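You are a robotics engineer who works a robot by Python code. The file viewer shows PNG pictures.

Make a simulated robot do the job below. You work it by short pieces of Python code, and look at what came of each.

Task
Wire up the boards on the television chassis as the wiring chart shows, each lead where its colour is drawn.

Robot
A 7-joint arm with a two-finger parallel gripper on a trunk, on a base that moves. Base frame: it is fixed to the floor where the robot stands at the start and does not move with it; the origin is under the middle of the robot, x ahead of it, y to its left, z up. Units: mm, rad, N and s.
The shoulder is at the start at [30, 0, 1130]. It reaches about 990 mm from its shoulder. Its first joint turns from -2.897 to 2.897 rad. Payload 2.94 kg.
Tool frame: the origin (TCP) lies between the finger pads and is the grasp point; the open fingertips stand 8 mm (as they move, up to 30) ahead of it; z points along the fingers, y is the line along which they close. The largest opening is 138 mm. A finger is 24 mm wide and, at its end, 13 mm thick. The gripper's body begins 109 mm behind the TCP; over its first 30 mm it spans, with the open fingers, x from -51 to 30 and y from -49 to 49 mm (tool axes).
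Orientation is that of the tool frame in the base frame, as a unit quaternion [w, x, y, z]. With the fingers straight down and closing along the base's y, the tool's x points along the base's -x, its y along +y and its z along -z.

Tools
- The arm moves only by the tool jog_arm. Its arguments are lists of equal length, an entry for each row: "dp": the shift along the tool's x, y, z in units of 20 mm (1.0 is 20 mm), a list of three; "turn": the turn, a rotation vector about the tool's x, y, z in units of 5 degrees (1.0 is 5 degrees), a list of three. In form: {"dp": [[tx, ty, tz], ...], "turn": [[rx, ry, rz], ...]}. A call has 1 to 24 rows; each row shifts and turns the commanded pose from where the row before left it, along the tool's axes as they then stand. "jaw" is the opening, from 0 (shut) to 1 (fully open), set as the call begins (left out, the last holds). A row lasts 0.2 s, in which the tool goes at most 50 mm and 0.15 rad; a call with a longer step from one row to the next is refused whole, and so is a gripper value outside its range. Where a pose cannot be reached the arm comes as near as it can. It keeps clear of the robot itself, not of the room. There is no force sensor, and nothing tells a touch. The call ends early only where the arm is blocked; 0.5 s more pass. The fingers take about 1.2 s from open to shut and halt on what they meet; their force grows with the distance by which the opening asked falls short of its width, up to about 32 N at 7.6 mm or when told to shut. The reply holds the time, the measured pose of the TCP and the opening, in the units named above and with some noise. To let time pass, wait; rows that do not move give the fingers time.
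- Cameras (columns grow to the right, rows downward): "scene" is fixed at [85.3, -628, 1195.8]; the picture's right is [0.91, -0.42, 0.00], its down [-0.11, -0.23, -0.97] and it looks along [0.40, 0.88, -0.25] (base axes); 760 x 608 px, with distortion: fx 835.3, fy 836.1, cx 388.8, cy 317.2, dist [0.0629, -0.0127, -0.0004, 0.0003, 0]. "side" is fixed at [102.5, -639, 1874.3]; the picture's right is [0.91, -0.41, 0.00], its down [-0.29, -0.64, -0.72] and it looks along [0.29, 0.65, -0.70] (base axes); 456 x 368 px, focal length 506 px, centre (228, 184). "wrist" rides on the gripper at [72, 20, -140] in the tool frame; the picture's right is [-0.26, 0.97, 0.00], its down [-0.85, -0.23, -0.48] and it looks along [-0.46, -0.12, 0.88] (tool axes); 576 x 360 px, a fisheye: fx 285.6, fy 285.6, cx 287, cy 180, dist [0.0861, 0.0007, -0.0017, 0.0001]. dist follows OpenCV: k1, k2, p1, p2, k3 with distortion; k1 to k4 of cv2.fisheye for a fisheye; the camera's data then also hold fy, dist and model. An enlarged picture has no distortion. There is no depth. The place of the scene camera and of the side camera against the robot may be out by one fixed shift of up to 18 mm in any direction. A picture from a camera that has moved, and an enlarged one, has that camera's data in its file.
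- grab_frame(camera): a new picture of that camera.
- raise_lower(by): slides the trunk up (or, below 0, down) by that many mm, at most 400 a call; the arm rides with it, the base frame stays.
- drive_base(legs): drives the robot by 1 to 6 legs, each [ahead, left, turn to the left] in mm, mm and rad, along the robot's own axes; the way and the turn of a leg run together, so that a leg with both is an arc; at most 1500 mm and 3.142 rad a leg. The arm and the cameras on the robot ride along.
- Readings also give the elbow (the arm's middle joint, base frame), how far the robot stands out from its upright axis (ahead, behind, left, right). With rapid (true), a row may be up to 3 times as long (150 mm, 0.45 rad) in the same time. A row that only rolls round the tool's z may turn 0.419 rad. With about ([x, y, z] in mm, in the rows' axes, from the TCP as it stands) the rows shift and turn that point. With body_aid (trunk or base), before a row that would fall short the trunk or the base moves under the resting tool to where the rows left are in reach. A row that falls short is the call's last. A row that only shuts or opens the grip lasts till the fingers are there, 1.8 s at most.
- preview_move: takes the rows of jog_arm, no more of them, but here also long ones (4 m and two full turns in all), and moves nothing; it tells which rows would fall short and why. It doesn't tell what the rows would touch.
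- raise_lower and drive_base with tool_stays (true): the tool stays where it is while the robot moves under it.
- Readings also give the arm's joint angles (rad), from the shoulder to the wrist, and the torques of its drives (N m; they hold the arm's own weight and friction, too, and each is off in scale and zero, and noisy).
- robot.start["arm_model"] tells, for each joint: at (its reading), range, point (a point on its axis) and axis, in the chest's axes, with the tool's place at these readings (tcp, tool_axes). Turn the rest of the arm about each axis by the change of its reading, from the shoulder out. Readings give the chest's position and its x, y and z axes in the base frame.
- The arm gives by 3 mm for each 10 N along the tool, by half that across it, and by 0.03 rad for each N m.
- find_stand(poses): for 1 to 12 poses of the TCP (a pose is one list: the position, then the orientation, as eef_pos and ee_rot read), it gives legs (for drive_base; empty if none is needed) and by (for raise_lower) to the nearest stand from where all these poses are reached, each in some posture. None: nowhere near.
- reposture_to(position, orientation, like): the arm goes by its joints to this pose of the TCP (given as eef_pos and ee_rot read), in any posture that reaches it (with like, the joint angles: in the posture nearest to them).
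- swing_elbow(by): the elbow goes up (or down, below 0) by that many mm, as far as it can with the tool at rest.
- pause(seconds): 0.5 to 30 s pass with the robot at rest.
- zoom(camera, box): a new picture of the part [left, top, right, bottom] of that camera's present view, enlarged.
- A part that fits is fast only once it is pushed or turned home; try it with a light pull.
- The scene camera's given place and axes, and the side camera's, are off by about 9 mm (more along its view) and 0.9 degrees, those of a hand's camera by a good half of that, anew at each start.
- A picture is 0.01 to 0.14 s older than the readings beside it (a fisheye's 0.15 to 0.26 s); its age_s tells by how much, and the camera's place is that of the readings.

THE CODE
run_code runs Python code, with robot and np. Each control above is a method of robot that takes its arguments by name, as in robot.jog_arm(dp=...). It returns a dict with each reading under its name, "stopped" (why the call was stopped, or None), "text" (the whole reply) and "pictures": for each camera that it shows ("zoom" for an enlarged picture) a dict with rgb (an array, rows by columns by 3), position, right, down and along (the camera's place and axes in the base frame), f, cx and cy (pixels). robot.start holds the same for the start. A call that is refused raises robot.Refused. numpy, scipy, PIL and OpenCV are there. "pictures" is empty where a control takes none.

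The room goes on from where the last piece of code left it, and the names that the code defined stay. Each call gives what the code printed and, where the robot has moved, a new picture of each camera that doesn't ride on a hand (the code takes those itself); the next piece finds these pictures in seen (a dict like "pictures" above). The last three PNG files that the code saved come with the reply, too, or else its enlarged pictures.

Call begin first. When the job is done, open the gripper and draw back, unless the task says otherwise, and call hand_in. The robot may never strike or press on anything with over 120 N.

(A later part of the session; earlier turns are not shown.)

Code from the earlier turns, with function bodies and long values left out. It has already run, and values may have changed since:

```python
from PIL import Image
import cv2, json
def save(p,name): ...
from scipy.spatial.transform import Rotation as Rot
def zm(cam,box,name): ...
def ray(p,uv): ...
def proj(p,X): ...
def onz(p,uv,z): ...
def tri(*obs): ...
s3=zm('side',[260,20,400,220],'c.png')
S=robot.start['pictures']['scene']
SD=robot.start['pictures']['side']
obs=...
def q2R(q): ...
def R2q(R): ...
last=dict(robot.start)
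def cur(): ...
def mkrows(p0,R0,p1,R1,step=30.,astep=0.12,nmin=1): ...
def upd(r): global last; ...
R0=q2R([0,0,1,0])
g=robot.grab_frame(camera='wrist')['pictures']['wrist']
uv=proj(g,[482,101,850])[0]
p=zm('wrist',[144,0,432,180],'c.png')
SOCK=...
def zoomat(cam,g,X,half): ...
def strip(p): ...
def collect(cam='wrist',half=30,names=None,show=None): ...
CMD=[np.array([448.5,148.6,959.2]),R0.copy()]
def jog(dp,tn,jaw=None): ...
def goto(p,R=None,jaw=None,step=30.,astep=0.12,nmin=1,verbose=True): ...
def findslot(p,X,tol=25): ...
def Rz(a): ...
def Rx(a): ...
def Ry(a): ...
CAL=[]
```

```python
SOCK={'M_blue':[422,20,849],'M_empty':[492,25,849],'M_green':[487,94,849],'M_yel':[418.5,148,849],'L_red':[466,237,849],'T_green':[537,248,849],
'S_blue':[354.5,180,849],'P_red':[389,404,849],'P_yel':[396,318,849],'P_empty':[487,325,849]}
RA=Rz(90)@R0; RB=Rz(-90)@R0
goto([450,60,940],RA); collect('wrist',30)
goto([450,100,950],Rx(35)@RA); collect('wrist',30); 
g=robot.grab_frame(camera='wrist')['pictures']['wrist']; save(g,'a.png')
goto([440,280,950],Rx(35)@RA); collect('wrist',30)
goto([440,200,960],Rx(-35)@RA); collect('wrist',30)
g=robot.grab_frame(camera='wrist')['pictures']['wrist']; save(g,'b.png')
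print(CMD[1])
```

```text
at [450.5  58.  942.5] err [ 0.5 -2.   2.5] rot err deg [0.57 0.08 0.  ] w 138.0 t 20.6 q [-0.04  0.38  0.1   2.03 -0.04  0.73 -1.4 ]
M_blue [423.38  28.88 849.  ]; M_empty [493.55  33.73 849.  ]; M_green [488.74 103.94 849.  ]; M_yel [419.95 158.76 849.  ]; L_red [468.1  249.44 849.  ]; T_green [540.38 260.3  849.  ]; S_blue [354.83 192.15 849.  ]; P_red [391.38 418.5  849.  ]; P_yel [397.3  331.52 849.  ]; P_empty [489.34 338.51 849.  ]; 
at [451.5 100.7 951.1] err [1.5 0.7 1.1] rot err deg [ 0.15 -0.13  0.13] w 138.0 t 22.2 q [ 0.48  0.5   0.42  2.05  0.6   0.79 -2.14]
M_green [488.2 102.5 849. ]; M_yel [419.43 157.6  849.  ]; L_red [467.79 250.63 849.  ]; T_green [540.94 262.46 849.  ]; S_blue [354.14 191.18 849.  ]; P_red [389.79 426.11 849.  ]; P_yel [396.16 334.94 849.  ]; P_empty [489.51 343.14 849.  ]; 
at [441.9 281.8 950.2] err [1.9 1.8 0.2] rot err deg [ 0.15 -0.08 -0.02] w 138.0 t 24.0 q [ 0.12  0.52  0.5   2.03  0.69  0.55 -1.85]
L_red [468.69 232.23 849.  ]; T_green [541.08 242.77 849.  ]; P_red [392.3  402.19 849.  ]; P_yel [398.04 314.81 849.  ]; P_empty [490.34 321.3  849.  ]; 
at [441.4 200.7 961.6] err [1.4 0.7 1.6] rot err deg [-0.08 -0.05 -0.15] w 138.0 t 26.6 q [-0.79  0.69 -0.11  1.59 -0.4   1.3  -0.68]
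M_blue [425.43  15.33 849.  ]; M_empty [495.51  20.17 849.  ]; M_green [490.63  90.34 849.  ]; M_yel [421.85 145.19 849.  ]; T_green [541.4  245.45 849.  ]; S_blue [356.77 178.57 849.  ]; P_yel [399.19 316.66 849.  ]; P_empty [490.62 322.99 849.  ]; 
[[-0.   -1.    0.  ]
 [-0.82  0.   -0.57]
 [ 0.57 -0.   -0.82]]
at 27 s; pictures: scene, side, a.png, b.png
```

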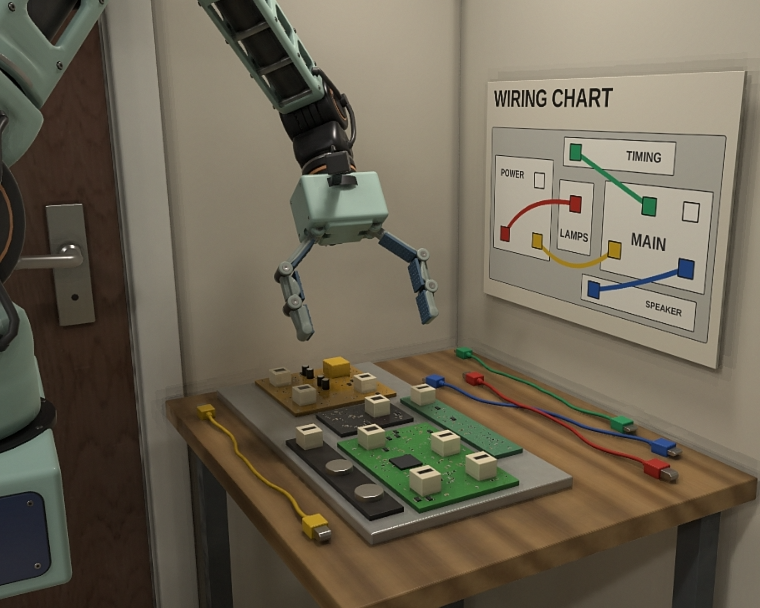

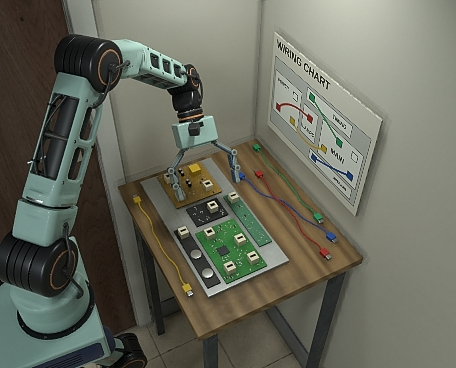

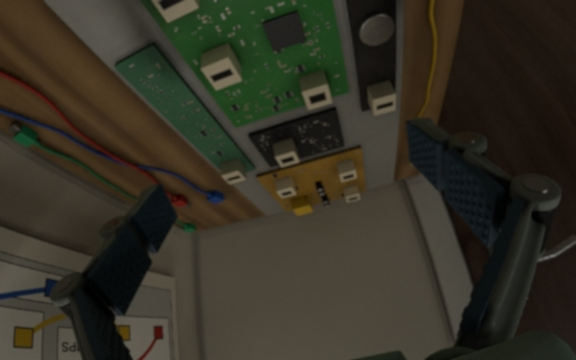

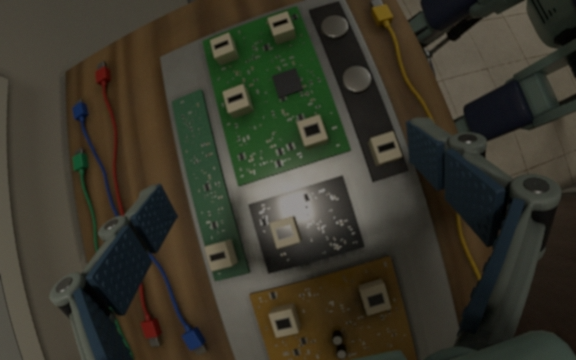

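```python
goto([450,220,980],RA)
goto([450,220,980],R0)
goto([450,220,980],RB); collect('wrist',30)
goto([450,150,980],Rx(35)@RB); collect('wrist',30)
g=robot.grab_frame(camera='wrist')['pictures']['wrist']; save(g,'a.png')
goto([450,150,1000],RB); collect('wrist',30)
collect('scene',45); collect('side',38)
from scipy.optimize import least_squares
names=list(SOCK)
def corr(p,x):
    q=dict(p); B=np.c_[p['right'],p['down'],p['along']]
    q['position']=p['position']+B@x[:3]
    B2=B@Rot.from_rotvec(x[3:6]*0.01).as_matrix()
    q['right'],q['down'],q['along']=B2.T
    return q
CI={'wrist':0,'scene':1,'side':2}
def res(v,data):
    out=[]
    for c in data:
        i=CI[c['cam']]; p=corr(c['p'],v[6*i:6*i+6]); j=names.index(c['name'])
        X=np.r_[v[19+2*j:21+2*j],v[18]]
        out+=list((proj(p,X)[0]-c['uv'])*np.linalg.norm(X-p['position'])/p['f'])
    return np.array(out)
v0=np.r_[np.zeros(18),849,np.array([SOCK[k][:2] for k in names]).ravel()]
sol=least_squares(lambda v:np.r_[res(v,CAL),v[:18]*0.01],v0,loss='soft_l1',f_scale=0.5); v=sol.x
print(v[:18].reshape(3,6),v[18]); print(dict(zip(names,v[19:].reshape(-1,2))))
rr=res(v,CAL).reshape(-1,2)
prev=None
for c,e in zip(CAL,rr):
    key=(c['cam'],tuple(c['pose'][0]))
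    if key!=prev: print('\n',key,end=' ')
    prev=key; print(c['name'],e,end=' ')
```

```text
at [450.5 219.7 981.9] err [ 0.5 -0.3  1.9] rot err deg [ 0.16 -0.16  0.16] w 138.0 t 28.2 q [-0.44  0.42  0.05  1.82 -0.03  0.9  -1.07]
at [451.  221.6 980.9] err [1.  1.6 0.9] rot err deg [ 0.34 -0.11  0.11] w 138.0 t 31.4 q [-0.7   0.44 -0.28  1.82  0.15  0.9   0.35]
at [449.6 222.2 982.8] err [-0.4  2.2  2.8] rot err deg [ 0.16  0.16 -0.49] w 138.0 t 34.7 q [-0.97  0.5  -0.62  1.82  0.36  0.94  1.77]
M_blue [417.12  19.67 849.  ]; M_empty [486.53  24.11 849.  ]; M_green [482.28  93.79 849.  ]; M_yel [414.7 148.6 849. ]; L_red [462.68 237.2  849.  ]; T_green [533.7  246.91 849.  ]; S_blue [350.67 182.09 849.  ]; P_yel [393.87 318.36 849.  ]; 
at [451.8 149.9 980.4] err [ 1.8 -0.1  0.4] rot err deg [ 0.38 -0.05  0.15] w 138.0 t 36.3 q [-0.34  0.43 -0.43  2.05  0.98  1.02  0.84]
M_blue [417.25  23.   849.  ]; M_empty [486.71  27.99 849.  ]; M_green [481.71  97.42 849.  ]; M_yel [413.19 151.75 849.  ]; L_red [460.62 241.51 849.  ]; T_green [532.19 252.07 849.  ]; S_blue [348.26 184.85 849.  ]; P_red [383.54 409.57 849.  ]; P_yel [389.92 323.08 849.  ]; P_empty [481.3  329.64 849.  ]; 
at [ 451.7  150.5 1001. ] err [1.7 0.5 1. ] rot err deg [ 0.24  0.08 -0.16] w 138.0 t 37.9 q [-0.87  0.39 -0.64  1.9   0.29  0.94  1.67]
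M_blue [416.    19.49 849.  ]; M_empty [485.6   24.38 849.  ]; M_green [480.89  94.24 849.  ]; M_yel [413.01 148.71 849.  ]; L_red [481.07 223.03 849.  ]; S_blue [348.76 181.86 849.  ]; 
M_blue [424.32  31.18 849.  ]; M_empty [490.17  37.6  849.  ]; M_green [484.72 102.14 849.  ]; M_yel [419.48 150.62 849.  ]; L_red [463.4  234.79 849.  ]; T_green [530.96 246.86 849.  ]; S_blue [358.14 179.29 849.  ]; P_red [389.74 386.06 849.  ]; P_yel [396.28 307.36 849.  ]; P_empty [482.07 316.47 849.  ]; 
L_red [462.08 266.93 849.  ]; T_green [530.54 276.95 849.  ]; P_red [389.38 429.3  849.  ]; P_yel [386.74 294.5  849.  ]; P_empty [482.28 351.95 849.  ]; 
[[  1.83   1.38   7.93   0.33   0.36  -0.22]
 [ -0.08  -9.62  -3.46   0.03   0.1    1.22]
 [  8.99 -33.21  -4.13  -3.32   0.3    0.09]] 859.4144748488573
{'M_blue': array([422.46,  30.04]), 'M_empty': array([487.57,  35.04]), 'M_green': array([482.9 , 100.02]), 'M_yel': array([418.81, 150.59]), 'L_red': array([463.21, 234.68]), 'T_green': array([530.12, 244.7 ]), 'S_blue': array([358.4 , 181.31]), 'P_red': array([390.74, 391.4 ]), 'P_yel': array([397.39, 310.28]), 'P_empty': array([482.35, 316.68])}

 ('wrist', (np.float64(448.7), np.float64(148.9), np.float64(958.8))) M_blue [-0.89  0.88] M_empty [-0.36  0.65] M_green [-0.45  0.69] M_yel [-0.74  0.69] L_red [-0.2   0.66] T_green [0.   0.73] P_yel [-0.06  0.73] P_empty [0.08 0.54] 
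 ('wrist', (np.float64(399.7), np.float64(291.6), np.float64(958.6))) L_red [-1.07 -0.53] T_green [-0.77 -0.47] S_blue [-2.33 -0.57] P_yel [-1.18  0.01] P_empty [-0.73 -0.72] 
 ('wrist', (np.float64(399.4), np.float64(81.1), np.float64(962.0))) M_blue [ 3.97 -0.13] M_empty [ 4.25 -0.23] M_green [ 4.23 -0.11] M_yel [ 4.38 -0.17] S_blue [5.08 0.06] P_yel [ 7.66 -0.07] P_empty [ 7.06 -0.08] 
 ('wrist', (np.float64(449.2), np.float64(151.6), np.float64(981.7))) M_empty [-0.94 -1.65] M_green [-0.89 -1.12] M_yel [-0.65 -0.95] L_red [-0.89 -0.45] T_green [-1.21 -0.49] S_blue [-0.88 -0.57] P_red [-0.4  0. ] P_yel [-1.32 -0.2 ] P_empty [-1.23 -0.48] 
 ('wrist', (np.float64(449.8), np.float64(219.9), np.float64(980.4))) M_yel [-1.07  0.56] L_red [-1.3   0.52] T_green [-1.44  0.24] S_blue [-1.38  0.78] P_red [-1.57  0.73] P_yel [-1.95  0.51] P_empty [-1.55  0.07] 
 ('wrist', (np.float64(450.5), np.float64(58.0), np.float64(942.5))) M_blue [ 0.06 -0.53] M_empty [ 0.02 -0.17] M_green [-0.05 -0.12] M_yel [ 0.18 -0.16] L_red [0.07 0.13] T_green [-0.14  0.16] S_blue [ 0.14 -0.22] P_red [1.39 0.66] P_yel [0.12 0.08] P_empty [0.2  0.08] 
 ('wrist', (np.float64(451.5), np.float64(100.7), np.float64(951.1))) M_green [0.07 0.19] M_yel [0.16 0.09] L_red [-0.3  -0.81] T_green [-0.44 -1.36] S_blue [-0.02  0.12] P_red [-0.27 -2.08] P_yel [-0.74 -1.29] P_empty [-0.52 -1.91] 
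 ('wrist', (np.float64(441.9), np.float64(281.8), np.float64(950.2))) L_red [2.   0.96] T_green [2.59 0.66] P_red [2.19 0.1 ] P_yel [1.22 0.18] P_empty [ 1.88 -0.02] 
 ('wrist', (np.float64(441.4), np.float64(200.7), np.float64(961.6))) M_blue [1.77 0.29] M_empty [1.88 0.43] M_green [1.65 0.04] M_yel [ 1.6  -0.28] T_green [1.3  0.57] S_blue [ 1.35 -0.48] P_yel [ 2.05 -0.06] P_empty [2.03 0.61] 
 ('wrist', (np.float64(449.6), np.float64(222.2), np.float64(982.8))) M_blue [0.34 1.94] M_empty [0.16 1.36] M_green [-0.24  1.65] M_yel [-0.42  2.32] L_red [-1.02  1.85] T_green [-1.12  1.2 ] S_blue [-0.29  2.97] P_yel [-1.75  3.12] 
 ('wrist', (np.float64(451.8), np.float64(149.9), np.float64(980.4))) M_blue [-0.15 -0.07] M_empty [ 0.   -0.53] M_green [ 0.08 -0.6 ] M_yel [ 0.14 -0.42] L_red [ 0.33 -0.43] T_green [ 0.21 -0.3 ] S_blue [ 0.41 -0.38] P_red [0.43 0.2 ] P_yel [0.94 0.03] P_empty [0.4  0.35] 
 ('wrist', (np.float64(451.7), np.float64(150.5), np.float64(1001.0))) M_blue [ 0.42 -2.89] M_empty [ 0.33 -3.19] M_green [ 0.38 -2.85] M_yel [ 0.19 -2.54] L_red [-25.56 -14.48] S_blue [ 0.22 -2.5 ] 
 ('scene', (np.float64(451.7), np.float64(150.5), np.float64(1001.0))) M_blue [-0.16 -0.01] M_empty [-0.14 -0.06] M_green [ 0.01 -0.01] M_yel [-0.01  0.05] L_red [ 0.07 -0.02] T_green [0.23 0.02] S_blue [0.22 0.03] P_red [-0.84 -0.08] P_yel [0.2  0.02] P_empty [0.05 0.06] 
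 ('side', (np.float64(451.7), np.float64(150.5), np.float64(1001.0))) L_red [0.52 0.64] T_green [-0.11 -0.2 ] P_red [0.09 0.3 ] P_yel [ -8.96 -35.03] P_empty [0.18 0.03]
at 38 s; pictures: scene, side, a.png
```

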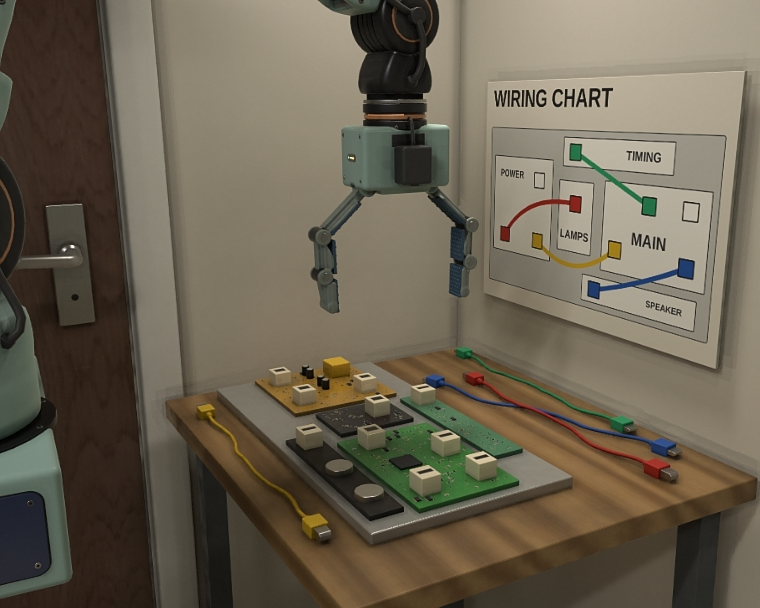

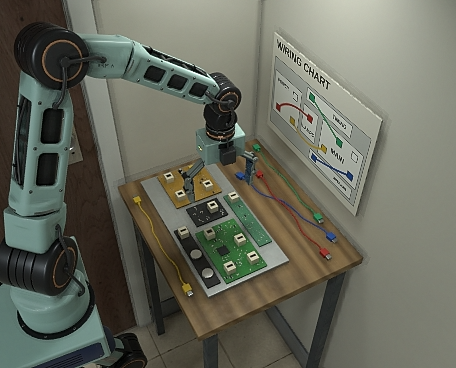

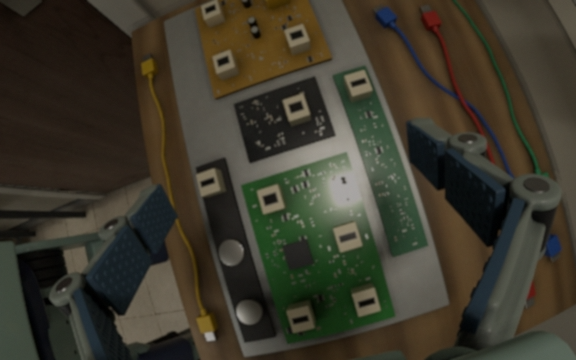

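```python
CAL_old=CAL; CAL=[]
XC=v[:18].reshape(3,6).copy()
for k,xy in zip(names,v[19:].reshape(-1,2)): SOCK[k]=[xy[0],xy[1],v[18]]
def wait(s=0.6): return upd(robot.pause(seconds=s))
nm=['M_green','M_yel','S_blue']
goto([450,150,980],R0)
for off in ([0,60,0],[0,-60,0],[60,0,0],[-60,0,0],[0,0,40],[0,0,-40]):
    goto(np.array([430,100,980])+off,R0,verbose=False); goto([430,100,980],R0)
    collect('wrist',30,nm); wait(1.0); print(last['eef_pos'],last['ee_rot']); collect('wrist',30,nm)
```

```text
at [451.3 151.3 982.5] err [1.3 1.3 2.5] rot err deg [0.11 0.   0.  ] w 138.0 t 41.0 q [-0.58  0.37 -0.29  1.92  0.14  0.87  0.22]
at [429.3 101.6 982.4] err [-0.7  1.6  2.4] rot err deg [ 0.23  0.   -0.11] w 138.0 t 42.7 q [-0.56  0.29 -0.35  2.04  0.14  0.83  0.12]
M_green [479.42  97.38 859.41]; S_blue [351.8  181.27 859.41]; 
[429.4, 101.8, 982.3] [0.0, 0.001, 1.0, 0.001]
M_green [480.68  98.41 859.41]; S_blue [353.04 182.23 859.41]; 
at [430.8 101.9 982. ] err [0.8 1.9 2. ] rot err deg [-0.23  0.    0.  ] w 138.0 t 45.5 q [-0.55  0.29 -0.34  2.04  0.13  0.83  0.14]
M_green [479.76 101.07 859.41]; S_blue [352.9  184.82 859.41]; 
[430.8, 101.8, 981.9] [0.0, 0.001, 1.0, 0.001]
M_green [480.61  99.07 859.41]; S_blue [352.78 182.91 859.41]; 
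at [429.7 102.6 982. ] err [-0.3  2.6  2. ] rot err deg [ 0.   -0.23 -0.11] w 138.0 t 48.2 q [-0.54  0.29 -0.33  2.04  0.13  0.83  0.14]
M_green [480.03  97.43 859.41]; S_blue [353.1  181.12 859.41]; 
[429.9, 102.5, 982.0] [0.0, 0.001, 1.0, 0.001]
M_green [480.59  98.02 859.41]; S_blue [353.2  181.86 859.41]; 
at [430.2 102.5 980. ] err [0.2 2.5 0. ] rot err deg [ 0.    0.34 -0.11] w 138.0 t 51.1 q [-0.56  0.3  -0.36  2.03  0.14  0.83  0.12]
M_green [481.21  97.92 859.41]; S_blue [354.28 181.35 859.41]; 
[430.0, 102.4, 980.1] [0.0, 0.001, 1.0, 0.001]
M_green [480.5   98.34 859.41]; S_blue [353.15 181.82 859.41]; 
at [430.8 102.2 981.1] err [0.8 2.2 1.1] rot err deg [ 0.11  0.   -0.11] w 138.0 t 53.9 q [-0.55  0.3  -0.35  2.03  0.14  0.83  0.12]
M_green [479.89  97.59 859.41]; S_blue [351.89 181.81 859.41]; 
[429.4, 101.3, 980.8] [0.0, 0.001, 1.0, 0.001]
M_green [480.64  97.75 859.41]; S_blue [353.16 181.73 859.41]; 
at [429.9 102.9 983.1] err [-0.1  2.9  3.1] rot err deg [ 0.11  0.   -0.11] w 138.0 t 56.5 q [-0.55  0.29 -0.34  2.04  0.13  0.83  0.13]
M_green [479.77  97.21 859.41]; S_blue [352.38 181.11 859.41]; 
[430.0, 102.9, 982.8] [0.0, 0.001, 1.0, 0.001]
M_green [479.93  97.31 859.41]; S_blue [352.97 180.94 859.41];
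at 57 s; pictures: scene, side, 265_zoom.png, 266_zoom.png, 267_zoom.png
```

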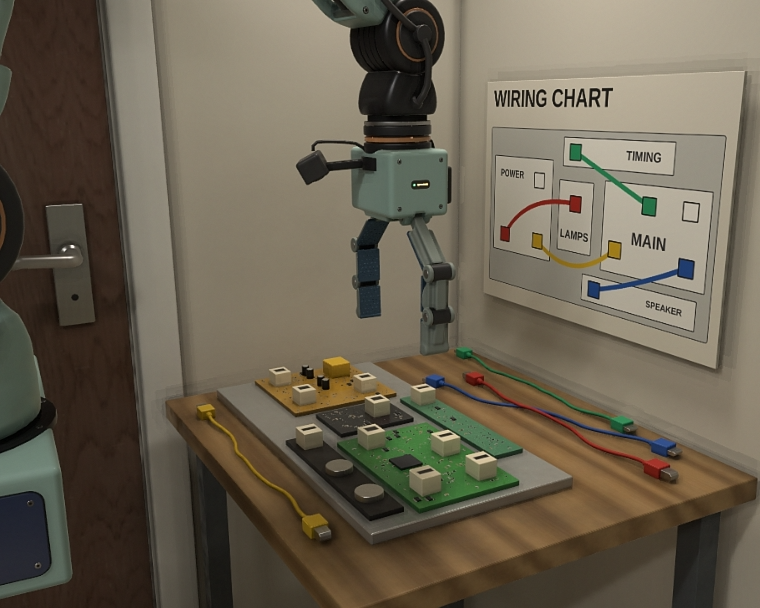

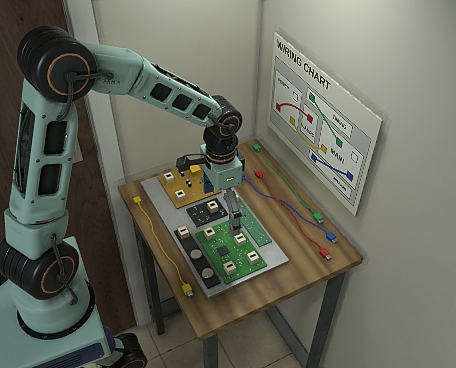

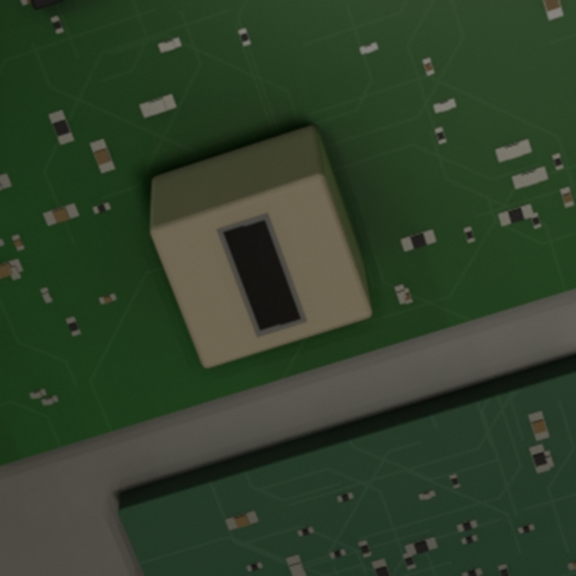

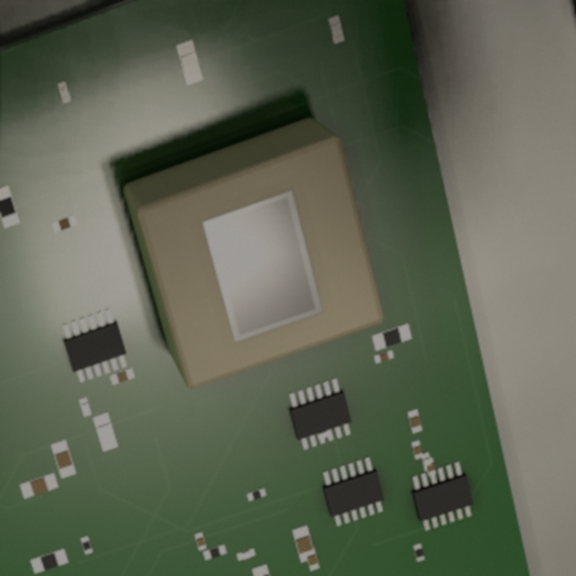

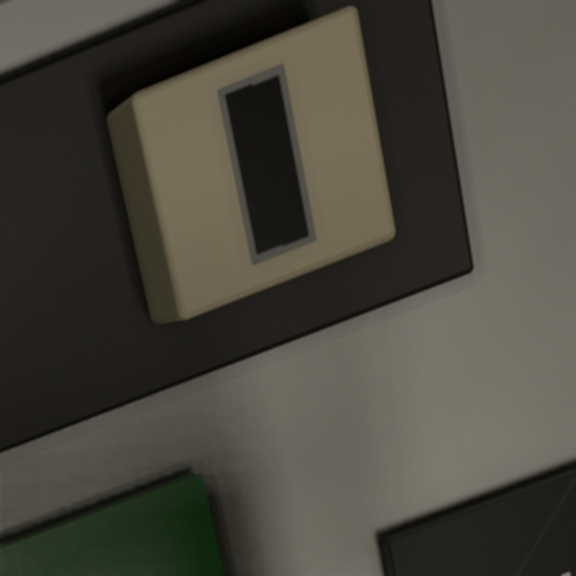

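```python
CMD[0]=CMD[0]+np.array([0.4,1.7,1.3])
CAL=[c for c in CAL_old if c['cam']!='wrist' and not(c['cam']=='side' and c['name']=='P_yel')]
def view(p,R):
    goto(p,R); wait(1.0); collect('wrist',30)
view([400,90,960],R0)
view([420,310,960],R0)
view([450,220,980],RB)
view([450,150,970],Rx(35)@RB)
view([450,270,950],Rx(35)@RB)
view([450,150,1020],RB)
view([450,180,1020],R0)
```

```text
at [401.2  92.2 958.2] err [ 1.2  2.2 -1.8] rot err deg [ 0.11  0.   -0.11] w 138.0 t 58.3 q [-0.55  0.27 -0.34  2.16  0.13  0.73  0.12]
M_blue [418.85  27.62 859.41]; M_empty [486.12  32.04 859.41]; M_green [481.37  99.11 859.41]; M_yel [415.65 151.61 859.41]; S_blue [353.28 183.23 859.41]; P_yel [393.8  314.56 859.41]; P_empty [481.16 320.88 859.41]; 
at [420.  310.2 959.6] err [ 0.   0.2 -0.4] rot err deg [-0.23  0.11 -0.11] w 138.0 t 61.3 q [-0.86  0.52 -0.25  1.74  0.16  0.9   0.55]
M_blue [419.22  18.78 859.41]; M_empty [486.6   22.66 859.41]; M_yel [415.84 143.63 859.41]; L_red [461.81 229.59 859.41]; T_green [530.88 239.2  859.41]; S_blue [353.52 176.05 859.41]; P_red [388.59 390.02 859.41]; P_yel [388.88 308.3  859.41]; P_empty [481.89 313.81 859.41]; 
at [448.4 218.7 978.7] err [-1.6 -1.3 -1.3] rot err deg [ 0.49 -0.16 -0.  ] w 138.0 t 65.4 q [-0.98  0.49 -0.64  1.83  0.37  0.93  1.75]
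M_blue [419.69  27.77 859.41]; M_empty [486.66  32.78 859.41]; M_green [481.95 100.05 859.41]; M_yel [416.34 152.32 859.41]; L_red [461.84 238.2  859.41]; T_green [530.17 248.18 859.41]; S_blue [354.28 184.05 859.41]; P_yel [394.88 315.87 859.41]; 
at [451.2 149.  970.7] err [ 1.2 -1.   0.7] rot err deg [ 0.41 -0.07  0.23] w 138.0 t 68.1 q [-0.34  0.45 -0.43  2.05  1.    1.02  0.81]
M_blue [418.91  24.12 859.41]; M_empty [485.92  28.93 859.41]; M_green [481.17  95.93 859.41]; M_yel [415.45 148.21 859.41]; L_red [461.14 233.85 859.41]; T_green [529.49 243.74 859.41]; S_blue [353.26 180.04 859.41]; P_yel [393.86 311.41 859.41]; P_empty [480.97 317.34 859.41]; 
at [450.9 269.9 953. ] err [ 0.9 -0.1  3. ] rot err deg [0.15 0.18 0.23] w 138.0 t 70.5 q [-0.54  0.5  -0.33  2.01  1.12  0.86  0.97]
M_yel [414.89 145.18 859.41]; T_green [529.07 241.63 859.41]; S_blue [352.41 177.09 859.41]; P_red [387.37 391.72 859.41]; P_yel [393.06 309.58 859.41]; P_empty [480.59 315.69 859.41]; 
at [ 451.2  148.2 1018.3] err [ 1.2 -1.8 -1.7] rot err deg [ 0.32  0.16 -0.32] w 138.0 t 73.1 q [-0.88  0.36 -0.66  1.88  0.27  0.99  1.68]
M_blue [419.66  32.16 859.41]; M_empty [486.11  36.83 859.41]; M_green [481.52 103.35 859.41]; M_yel [416.41 155.27 859.41]; L_red [481.6  226.43 859.41]; S_blue [354.77 186.9  859.41]; 
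at [ 450.4  178.8 1021.4] err [ 0.4 -1.2  1.4] rot err deg [0.23 0.   0.23] w 138.0 t 77.3 q [-0.69  0.34 -0.35  1.84  0.14  0.98  0.27]
M_blue [417.71  25.53 859.41]; M_empty [484.12  29.8  859.41]; M_green [479.51  96.28 859.41]; M_yel [414.44 148.35 859.41]; L_red [459.86 233.22 859.41]; T_green [527.8  242.91 859.41]; S_blue [353.06 179.97 859.41]; P_red [387.76 391.11 859.41]; P_yel [393.24 310.16 859.41]; P_empty [479.66 316.18 859.41];
at 78 s; pictures: scene, side, 347_zoom.png, 348_zoom.png, 349_zoom.png
```

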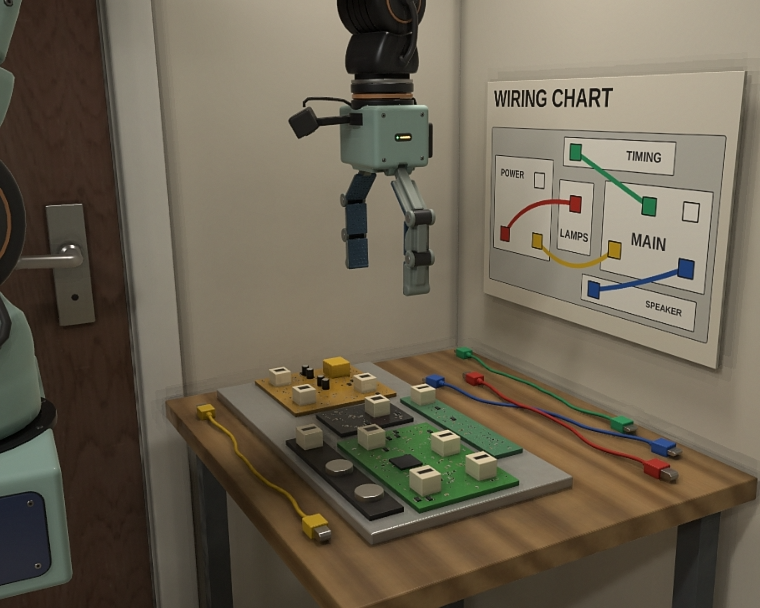

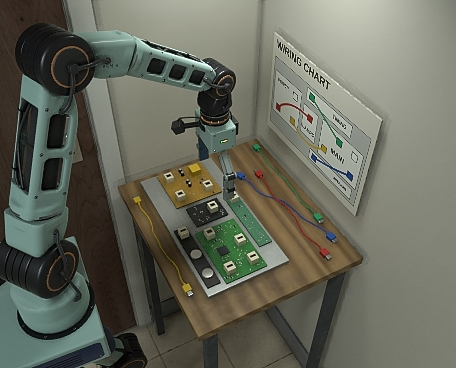

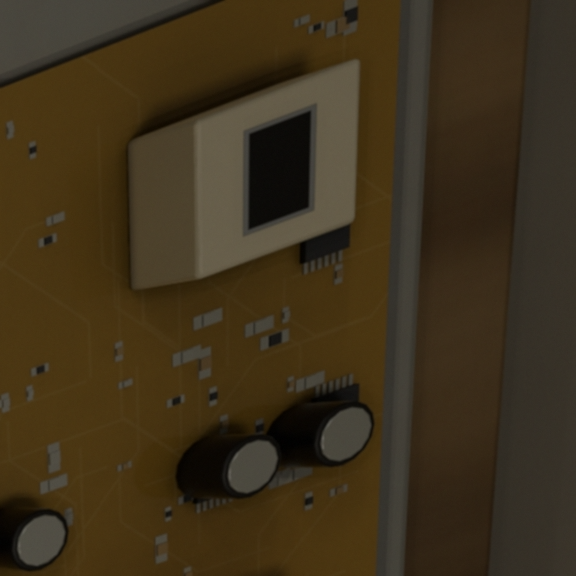

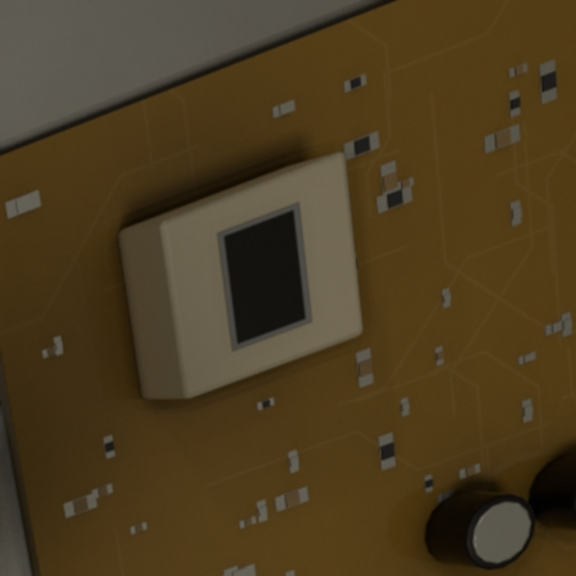

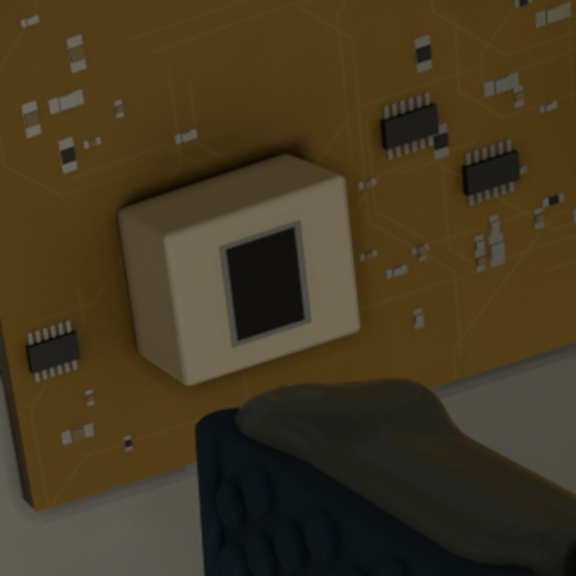

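```python
view([450,150,980],RA)
view([450,60,940],RA)
view([450,100,930],Rx(35)@RA)
view([440,230,930],Rx(35)@RA)
view([440,200,960],Rx(-35)@RA)
view([450,240,940],RA)
goto([430,100,1050],RA); wait()
CAL=[c for c in CAL if c['cam']=='wrist']
collect('scene',45); collect('side',38,show='a.png')
def fit():
    global v,XC
    sol=least_squares(lambda v:np.r_[res(v,CAL),v[:18]*0.01],v,loss='soft_l1',f_scale=0.3); v=sol.x
    XC=v[:18].reshape(3,6).copy()
    print(XC,v[18]); print(dict(zip(names,v[19:].reshape(-1,2))))
    rr=res(v,CAL).reshape(-1,2)
    prev=None
    for c,e in zip(CAL,rr):
        key=(c['cam'],tuple(map(float,c['pose'][0])))
        if key!=prev: print('\n',key,end=' ')
        prev=key; print(c['name'],e,end=' ')
    for k,xy in zip(names,v[19:].reshape(-1,2)): SOCK[k]=[xy[0],xy[1],v[18]]
    return rr
rr=fit()
```

```text
at [451.  149.4 979.5] err [ 1.  -0.6 -0.5] rot err deg [ 0.49 -0.    0.16] w 138.0 t 81.5 q [-0.41  0.36 -0.08  1.93  0.05  0.85 -1.27]
M_yel [420.03 147.52 859.41]; L_red [465.65 233.03 859.41]; T_green [533.99 243.04 859.41]; S_blue [358.43 179.25 859.41]; P_red [393.09 393.28 859.41]; P_yel [398.69 310.87 859.41]; P_empty [485.81 317.12 859.41]; 
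at [448.8  59.3 939.5] err [-1.2 -0.7 -0.5] rot err deg [ 0.49  0.16 -0.16] w 138.0 t 83.7 q [-0.22  0.38 -0.1   2.04  0.07  0.73 -1.5 ]
M_blue [422.74  26.41 859.41]; M_empty [489.93  30.95 859.41]; M_green [485.44  98.25 859.41]; M_yel [419.61 150.89 859.41]; L_red [465.85 237.79 859.41]; T_green [535.12 248.1  859.41]; S_blue [357.23 183.01 859.41]; P_red [392.45 400.37 859.41]; P_yel [398.08 316.7  859.41]; P_empty [486.33 323.24 859.41]; 
at [447.7  99.9 930.2] err [-2.3 -0.1  0.2] rot err deg [0.33 0.   0.26] w 138.0 t 86.3 q [ 0.33  0.52  0.22  2.06  0.73  0.81 -2.28]
M_empty [488.91  25.55 859.41]; M_green [484.69  91.79 859.41]; M_yel [420.06 143.55 859.41]; L_red [465.67 229.54 859.41]; T_green [534.04 240.02 859.41]; S_blue [358.82 175.11 859.41]; P_red [393.49 390.4  859.41]; P_yel [399.   307.38 859.41]; P_empty [486.02 314.31 859.41]; 
at [438.3 229.8 930.7] err [-1.7 -0.2  0.7] rot err deg [0.13 0.05 0.1 ] w 138.0 t 88.7 q [ 0.09  0.52  0.32  2.09  0.84  0.62 -2.11]
L_red [464.26 225.94 859.41]; T_green [531.83 236.01 859.41]; P_red [392.76 384.79 859.41]; P_yel [398.28 302.91 859.41]; P_empty [484.37 309.35 859.41]; 
at [440.6 198.  960.5] err [ 0.6 -2.   0.5] rot err deg [ 0.44 -0.2  -0.11] w 138.0 t 92.3 q [-0.91  0.7  -0.28  1.6  -0.3   1.26 -0.76]
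M_blue [424.21  27.21 859.41]; M_empty [490.99  31.71 859.41]; M_green [486.48  98.29 859.41]; M_yel [420.86 150.57 859.41]; T_green [535.58 246.48 859.41]; S_blue [358.62 182.47 859.41]; P_yel [399.12 314.96 859.41]; P_empty [487.   321.1  859.41]; 
at [450.6 239.5 939.8] err [ 0.6 -0.5 -0.2] rot err deg [0.   0.   0.16] w 138.0 t 94.9 q [-0.59  0.51 -0.09  1.82  0.06  0.81 -1.1 ]
L_red [465.07 231.52 859.41]; T_green [534.1  241.53 859.41]; S_blue [356.82 177.36 859.41]; P_red [391.71 393.46 859.41]; P_yel [397.41 310.15 859.41]; P_empty [485.5  316.4  859.41]; 
at [ 432.   100.9 1047.3] err [ 2.   0.9 -2.7] rot err deg [ 0.24 -0.08  0.  ] w 138.0 t 97.5 q [-0.37  0.19 -0.15  1.95  0.04  1.01 -1.36]
M_blue [414.09  11.32 859.41]; M_empty [478.01  17.6  859.41]; M_green [472.79  80.29 859.41]; M_yel [409.44 127.23 859.41]; L_red [452.06 208.88 859.41]; T_green [517.55 220.58 859.41]; S_blue [349.97 154.88 859.41]; P_red [380.58 355.59 859.41]; P_yel [386.93 279.22 859.41]; P_empty [470.16 288.1  859.41]; 
M_blue [416.12  48.61 859.41]; M_empty [482.05  53.24 859.41]; M_green [477.71 119.79 859.41]; M_yel [413.1  171.96 859.41]; L_red [458.45 257.74 859.41]; T_green [526.22 267.67 859.41]; S_blue [351.78 203.83 859.41]; P_red [386.44 418.44 859.41]; P_yel [391.96 335.88 859.41]; P_empty [478.47 341.89 859.41]; 
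[[ 1.83  0.28 12.26  0.57  0.32 -0.01]
 [-3.4  -7.58  1.52 -0.18  0.47  1.36]
 [ 4.42 -0.06 17.2  -1.27  0.61 -0.44]] 855.7535712172732
{'M_blue': array([422.26,  31.15]), 'M_empty': array([487.09,  35.59]), 'M_green': array([482.54, 100.44]), 'M_yel': array([418.88, 151.08]), 'L_red': array([463.11, 234.02]), 'T_green': array([529.48, 243.73]), 'S_blue': array([358.65, 181.95]), 'P_red': array([392.19, 389.08]), 'P_yel': array([397.66, 309.64]), 'P_empty': array([482.34, 315.51])}

 ('wrist', (401.2, 91.9, 958.4)) M_blue [-0.06  1.03] M_empty [-0.18  0.88] M_green [-0.26  0.86] M_yel [-0.52  0.9 ] S_blue [-0.4   1.42] P_yel [-1.33  1.5 ] P_empty [-1.35  1.15] 
 ('wrist', (420.0, 310.1, 959.7)) M_blue [-0.   -0.16] M_empty [ 0.26 -0.18] M_yel [-0.13 -0.2 ] L_red [-0.29 -0.25] T_green [-0.14 -0.43] S_blue [-0.2  -0.13] P_red [-0.5  -0.28] P_yel [0.89 5.09] P_empty [-0.28 -0.41] 
 ('wrist', (448.8, 218.6, 978.8)) M_blue [-0.66  0.11] M_empty [-0.63  0.3 ] M_green [-0.49  0.37] M_yel [-0.39  0.33] L_red [-0.1   0.65] T_green [-0.31  0.82] S_blue [-0.45  0.23] P_yel [-0.32  0.62] 
 ('wrist', (451.4, 149.1, 970.4)) M_blue [ 0.15 -1.52] M_empty [ 0.31 -1.52] M_green [ 0.19 -1.52] M_yel [ 0.04 -1.42] L_red [ 0.02 -1.36] T_green [ 0.03 -1.49] S_blue [-0.1  -1.48] P_yel [-0.33 -1.68] P_empty [-0.15 -1.69] 
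 ('wrist', (450.5, 270.6, 951.7)) M_yel [1.05 0.  ] T_green [ 1.49 -0.16] S_blue [ 0.76 -0.07] P_red [ 0.77 -0.26] P_yel [ 0.67 -0.23] P_empty [ 0.91 -0.25] 
 ('wrist', (451.7, 149.2, 1018.6)) M_blue [-0.1   1.03] M_empty [-0.03  1.06] M_green [-0.03  0.97] M_yel [-0.05  0.96] L_red [-25.8   -9.45] S_blue [-0.13  0.94] 
 ('wrist', (450.5, 178.6, 1021.4)) M_blue [-0.17  0.53] M_empty [-0.05  0.73] M_green [0.17 0.57] M_yel [0.18 0.31] L_red [0.22 0.3 ] T_green [0.44 0.43] S_blue [ 0.28 -0.03] P_red [ 0.97 -0.32] P_yel [ 0.73 -0.24] P_empty [0.66 0.15] 
 ('wrist', (450.8, 149.5, 979.7)) M_yel [0.2  0.34] L_red [0.14 0.38] T_green [-0.01  0.5 ] S_blue [0.48 0.36] P_red [0.56 0.52] P_yel [0.58 0.54] P_empty [0.32 0.58] 
 ('wrist', (448.8, 59.7, 939.4)) M_blue [-0.31  0.82] M_empty [-0.09  0.73] M_green [-0.09  0.58] M_yel [-0.17  0.49] L_red [-0.04  0.14] T_green [0.16 0.13] S_blue [-0.35  0.43] P_red [-0.03 -0.22] P_yel [0.03 0.05] P_empty [0.2  0.01] 
 ('wrist', (447.5, 99.7, 930.0)) M_empty [ 0.32 -0.12] M_green [ 0.2  -0.28] M_yel [ 0.09 -0.2 ] L_red [ 0.11 -0.61] T_green [ 0.22 -0.83] S_blue [-0.04 -0.14] P_red [ 0.05 -0.68] P_yel [ 0.17 -0.53] P_empty [ 0.21 -0.78] 
 ('wrist', (438.1, 229.7, 930.7)) L_red [-0.89 -0.41] T_green [-1.3  -0.51] P_red [-0.63 -0.25] P_yel [-0.43 -0.18] P_empty [-0.79 -0.33] 
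 ('wrist', (440.7, 198.0, 960.4)) M_blue [ 0.5  -0.06] M_empty [ 0.29 -0.08] M_green [0.49 0.11] M_yel [0.73 0.07] T_green [0.81 0.21] S_blue [0.81 0.04] P_yel [ 1.25 -0.21] P_empty [1.24 0.02] 
 ('wrist', (449.6, 239.5, 940.1)) L_red [-0.61 -0.62] T_green [-0.52 -0.62] S_blue [-0.91 -0.22] P_red [-0.79 -1.17] P_yel [-0.6  -0.73] P_empty [-0.43 -0.79] 
 ('scene', (431.9, 101.1, 1047.3)) M_blue [-0.02 -0.  ] M_empty [0.06 0.02] M_green [0. 0.] M_yel [0.01 0.01] L_red [0.03 0.02] T_green [-0.03 -0.01] S_blue [-0.02 -0.03] P_red [0.13 0.03] P_yel [-0.08 -0.01] P_empty [-0.08 -0.02] 
 ('side', (431.9, 101.1, 1047.3)) M_blue [0.03 0.03] M_empty [0.07 0.06] M_green [-0.03 -0.05] M_yel [-0.04 -0.04] L_red [0.03 0.05] T_green [-0.04 -0.01] S_blue [-0.01 -0.03] P_red [0.15 0.04] P_yel [-0.05 -0.01] P_empty [-0.09 -0.04]
at 98 s; pictures: scene, side, a.png
```

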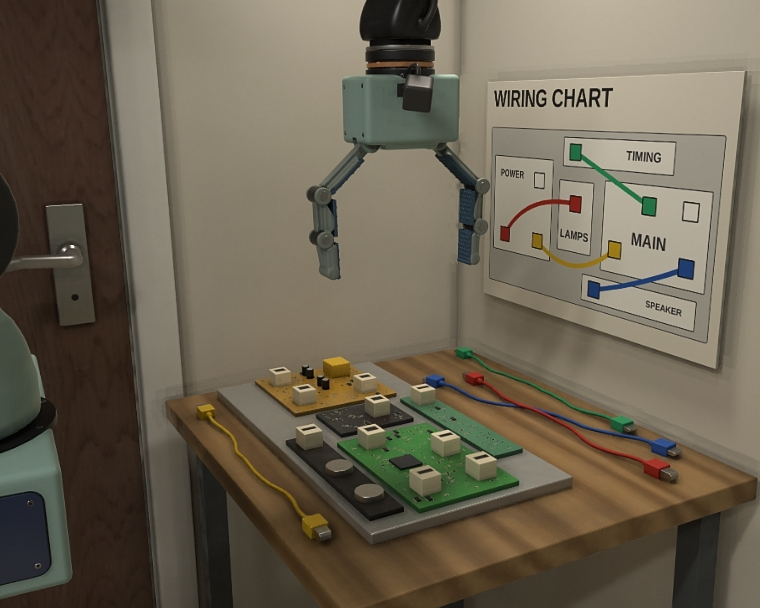

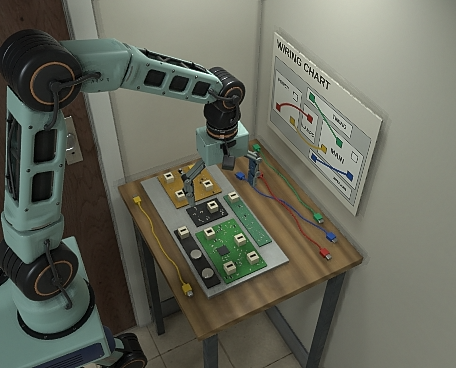

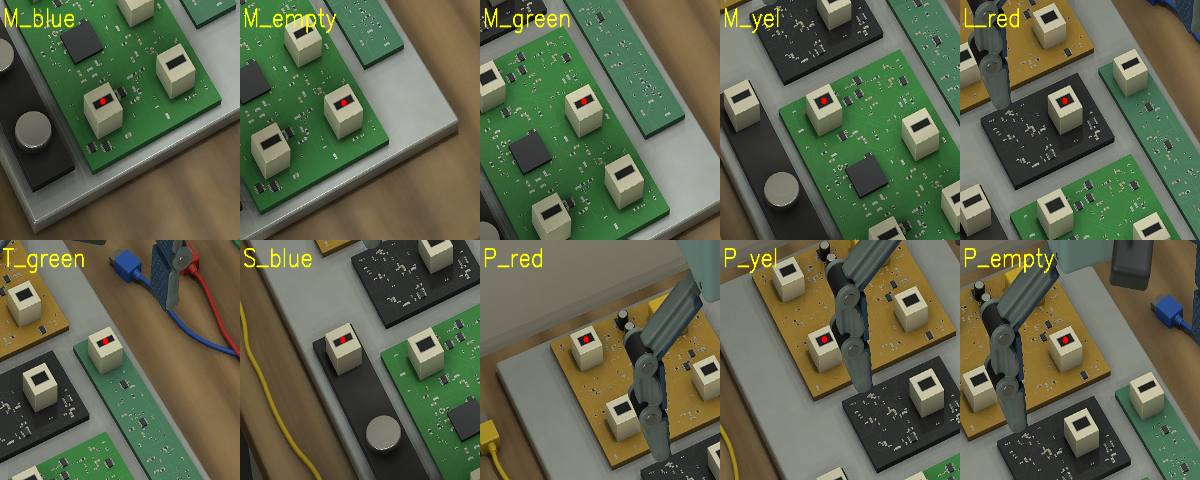

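```python
CAL=[c for c,e in zip(CAL,rr) if np.linalg.norm(e)<4]
def C(p,cam): return corr(p,XC[CI[cam]])
def Z(cam,X,half,name=None):
    g=C(robot.start['pictures'][cam],cam) if cam!='wrist' else C(robot.grab_frame(camera='wrist')['pictures']['wrist'],'wrist')
    p=zoomat(cam,g,X,half)
    if p is None: return None
    p=C(p,cam); p['cam']=cam
    if name: save(p,name)
    return p
def Zb(cam,box,name=None):
    p=C(robot.zoom(camera=cam,box=box)['pictures']['zoom'],cam); p['cam']=cam
    if name: save(p,name)
    return p
for k,o in obs.items(): print(k,*tri((C(o[0][0],'scene'),o[0][1]),(C(o[1][0],'side'),o[1][1])))
Sc=C(S,'scene');s3c=C(s3,'side');SDc=C(SD,'side')
print(tri((Sc,(745,71)),(s3c,(324,184))),tri((Sc,(718,367)),(s3c,(277,360))),tri((Sc,(488,81)),(s3c,(127,22))))
goto([400,-50,1080],RA); wait()
a=Zb('scene',[400,300,520,396],'a.png'); b=Zb('side',[220,110,300,174],'b.png'); c=Zb('side',[100,100,400,340],'c.png')
```

```text
P_red [394.14 395.55 853.68] [0.2, 0.2]
P_yel [398.5  312.06 855.1 ] [0.1, 0.1]
P_empty [484.57 318.94 854.55] [0.6, 0.6]
L_red [463.23 232.15 856.93] [0.8, 0.8]
T_green [529.31 244.04 855.64] [0.2, 0.2]
S_blue [359.46 183.18 855.13] [0.3, 0.3]
M_yel [419.94 152.44 854.9 ] [0.5, 0.5]
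M_green [483.22 100.6  856.16] [0.7, 0.7]
M_blue [423.14  33.   854.77] [0.2, 0.2]
M_empty [487.43  35.94 855.56] [0.3, 0.3]
yel_near [308.73  28.2  833.14] [0.0, 0.0]
red_near [668.74 -11.43 831.99] [0.3, 0.3]
blue_near [709.85  23.78 833.9 ] [0.5, 0.5]
green_near [718.41  99.08 831.41] [0.8, 0.8]
yel_far [285.84 362.63 829.05] [0.1, 0.1]
tab_near [ 279.95 -101.37  832.35] [6.9, 6.9]
tab_right [751.72 -64.25 818.06] [0.1, 0.1]
tab_left [253.18 446.9  817.15] [0.2, 0.2]
chassis_near [348.28 -10.88 829.15] [1.2, 1.2]
(array([ 751.35,    0.16, 1219.01]), [0.1, 0.1]) (array([753.67,  -0.89, 920.58]), [0.3, 0.3]) (array([ 720.61,  415.72, 1220.13]), [0.7, 0.7])
at [ 399.7  -51.2 1077.4] err [-0.3 -1.2 -2.6] rot err deg [ 0.41 -0.08  0.16] w 138.0 t 99.6 q [-0.14  0.04 -0.29  2.03  0.02  1.07 -1.73]
at 100 s; pictures: scene, side, a.png, b.png, c.png
```

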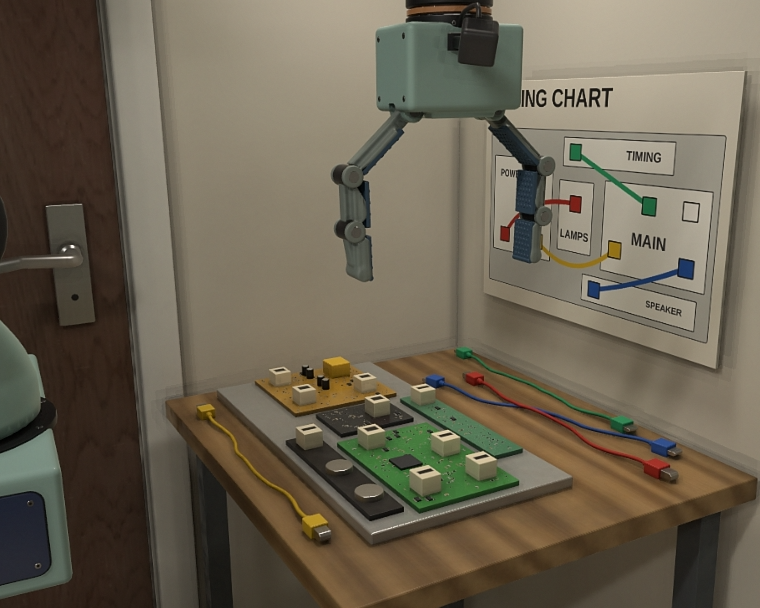

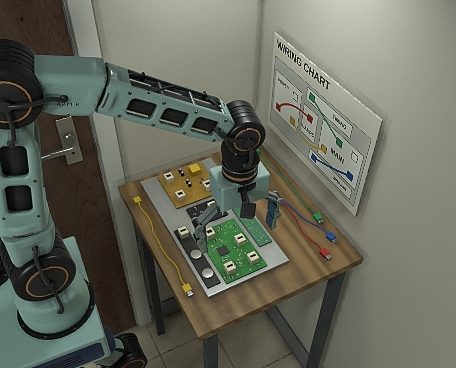

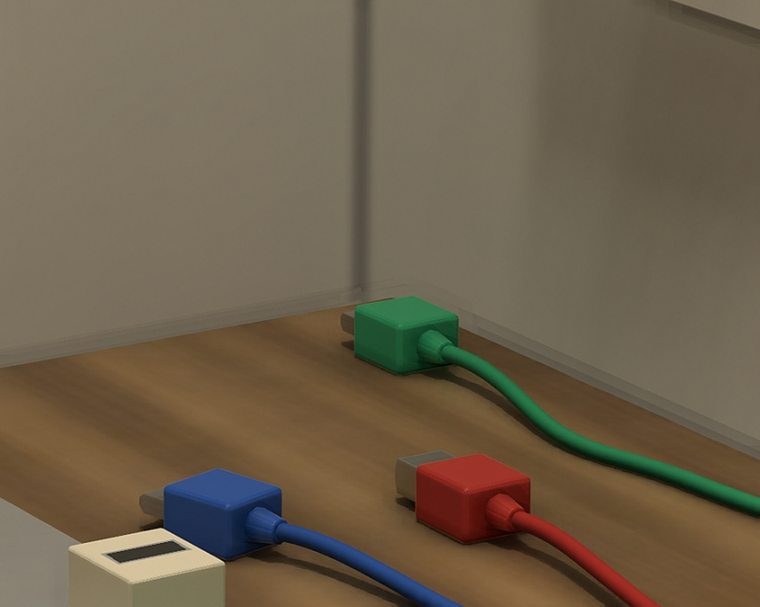

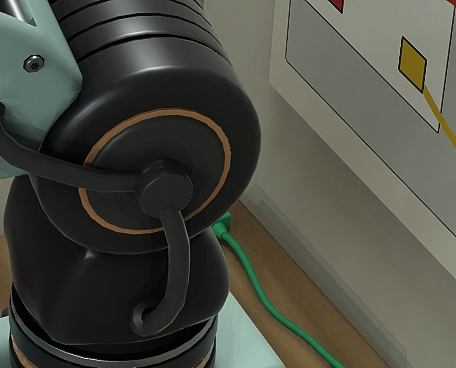

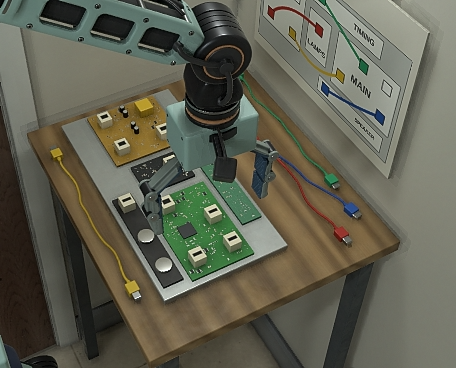

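```python
TH=np.degrees(np.arctan2(35.59-31.15+315.51-309.64,487.09-422.26+482.34-397.66)); RT=Rz(TH); print(TH)
def T(X): return np.array(X,float)@RT
def B(U): return np.array(U,float)@RT.T
for k in SOCK: print(k,T(SOCK[k]))
ZT=817.
print('far corner',T(onz(a,(400,297),ZT)),T(onz(a,(0,367),ZT)),T(onz(a,(759,457),ZT)))
d=ray(a,(362,100))[0]
for u in (750,755,760,765,770):
    t=(u-T(a['position'])[0])/T(d)[0]; print(u,T(a['position']+t*d))
for k,uv in {'g':(405,308),'r':(473,468),'b':(222,485)}.items(): print(k,T(onz(a,uv,ZT+16)))
for k in ('yel_near','red_near','blue_near','green_near','yel_far','tab_right','tab_left','chassis_near'):
    o=obs[k]; print(k,T(tri((C(o[0][0],'scene'),o[0][1]),(C(o[1][0],'side'),o[1][1]))[0]))
goto([330,-200,1080],RA); wait()
b=Zb('side',[220,110,300,174],'a.png'); c=Zb('side',[100,100,400,340],'b.png')
y1=Z('scene',[308.7,25,826],45); y2=Z('side',[308.7,25,826],38,'c.png')
```

```text
3.9447916671424816
M_blue [423.41   2.03 855.75]
M_empty [488.39   1.99 855.75]
M_green [488.31  67.01 855.75]
M_yel [428.28 121.91 855.75]
L_red [478.11 201.61 855.75]
T_green [544.99 206.73 855.75]
S_blue [370.32 156.85 855.75]
P_red [418.02 361.18 855.75]
P_yel [418.02 281.55 855.75]
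P_empty [502.9  281.58 855.75]
far corner [[754.59 430.04 817.  ]] [[639.74 431.43 817.  ]] [[754.25 283.31 817.  ]]
750 [750.   441.15 866.32]
755 [755.   448.68 863.95]
760 [760.   456.22 861.58]
765 [765.   463.75 859.21]
770 [770.   471.28 856.84]
g [[720.93 378.   833.  ]]
r [[667.03 271.35 833.  ]]
b [[614.28 289.69 833.  ]]
yel_near [309.94   6.9  833.14]
red_near [666.37 -57.41 831.99]
blue_near [709.8  -25.11 833.9 ]
green_near [723.52  49.42 831.41]
yel_far [310.11 342.1  829.05]
tab_right [ 745.52 -115.82  818.06]
tab_left [283.32 428.42 817.15]
chassis_near [346.71 -34.82 829.15]
at [ 329.9 -199.1 1078.1] err [-0.1  0.9 -1.9] rot err deg [ 0.16 -0.    0.16] w 138.0 t 102.0 q [ 0.09  0.01 -0.5   2.06  0.01  1.07 -2.17]
at 103 s; pictures: scene, side, a.png, b.png, c.png
```

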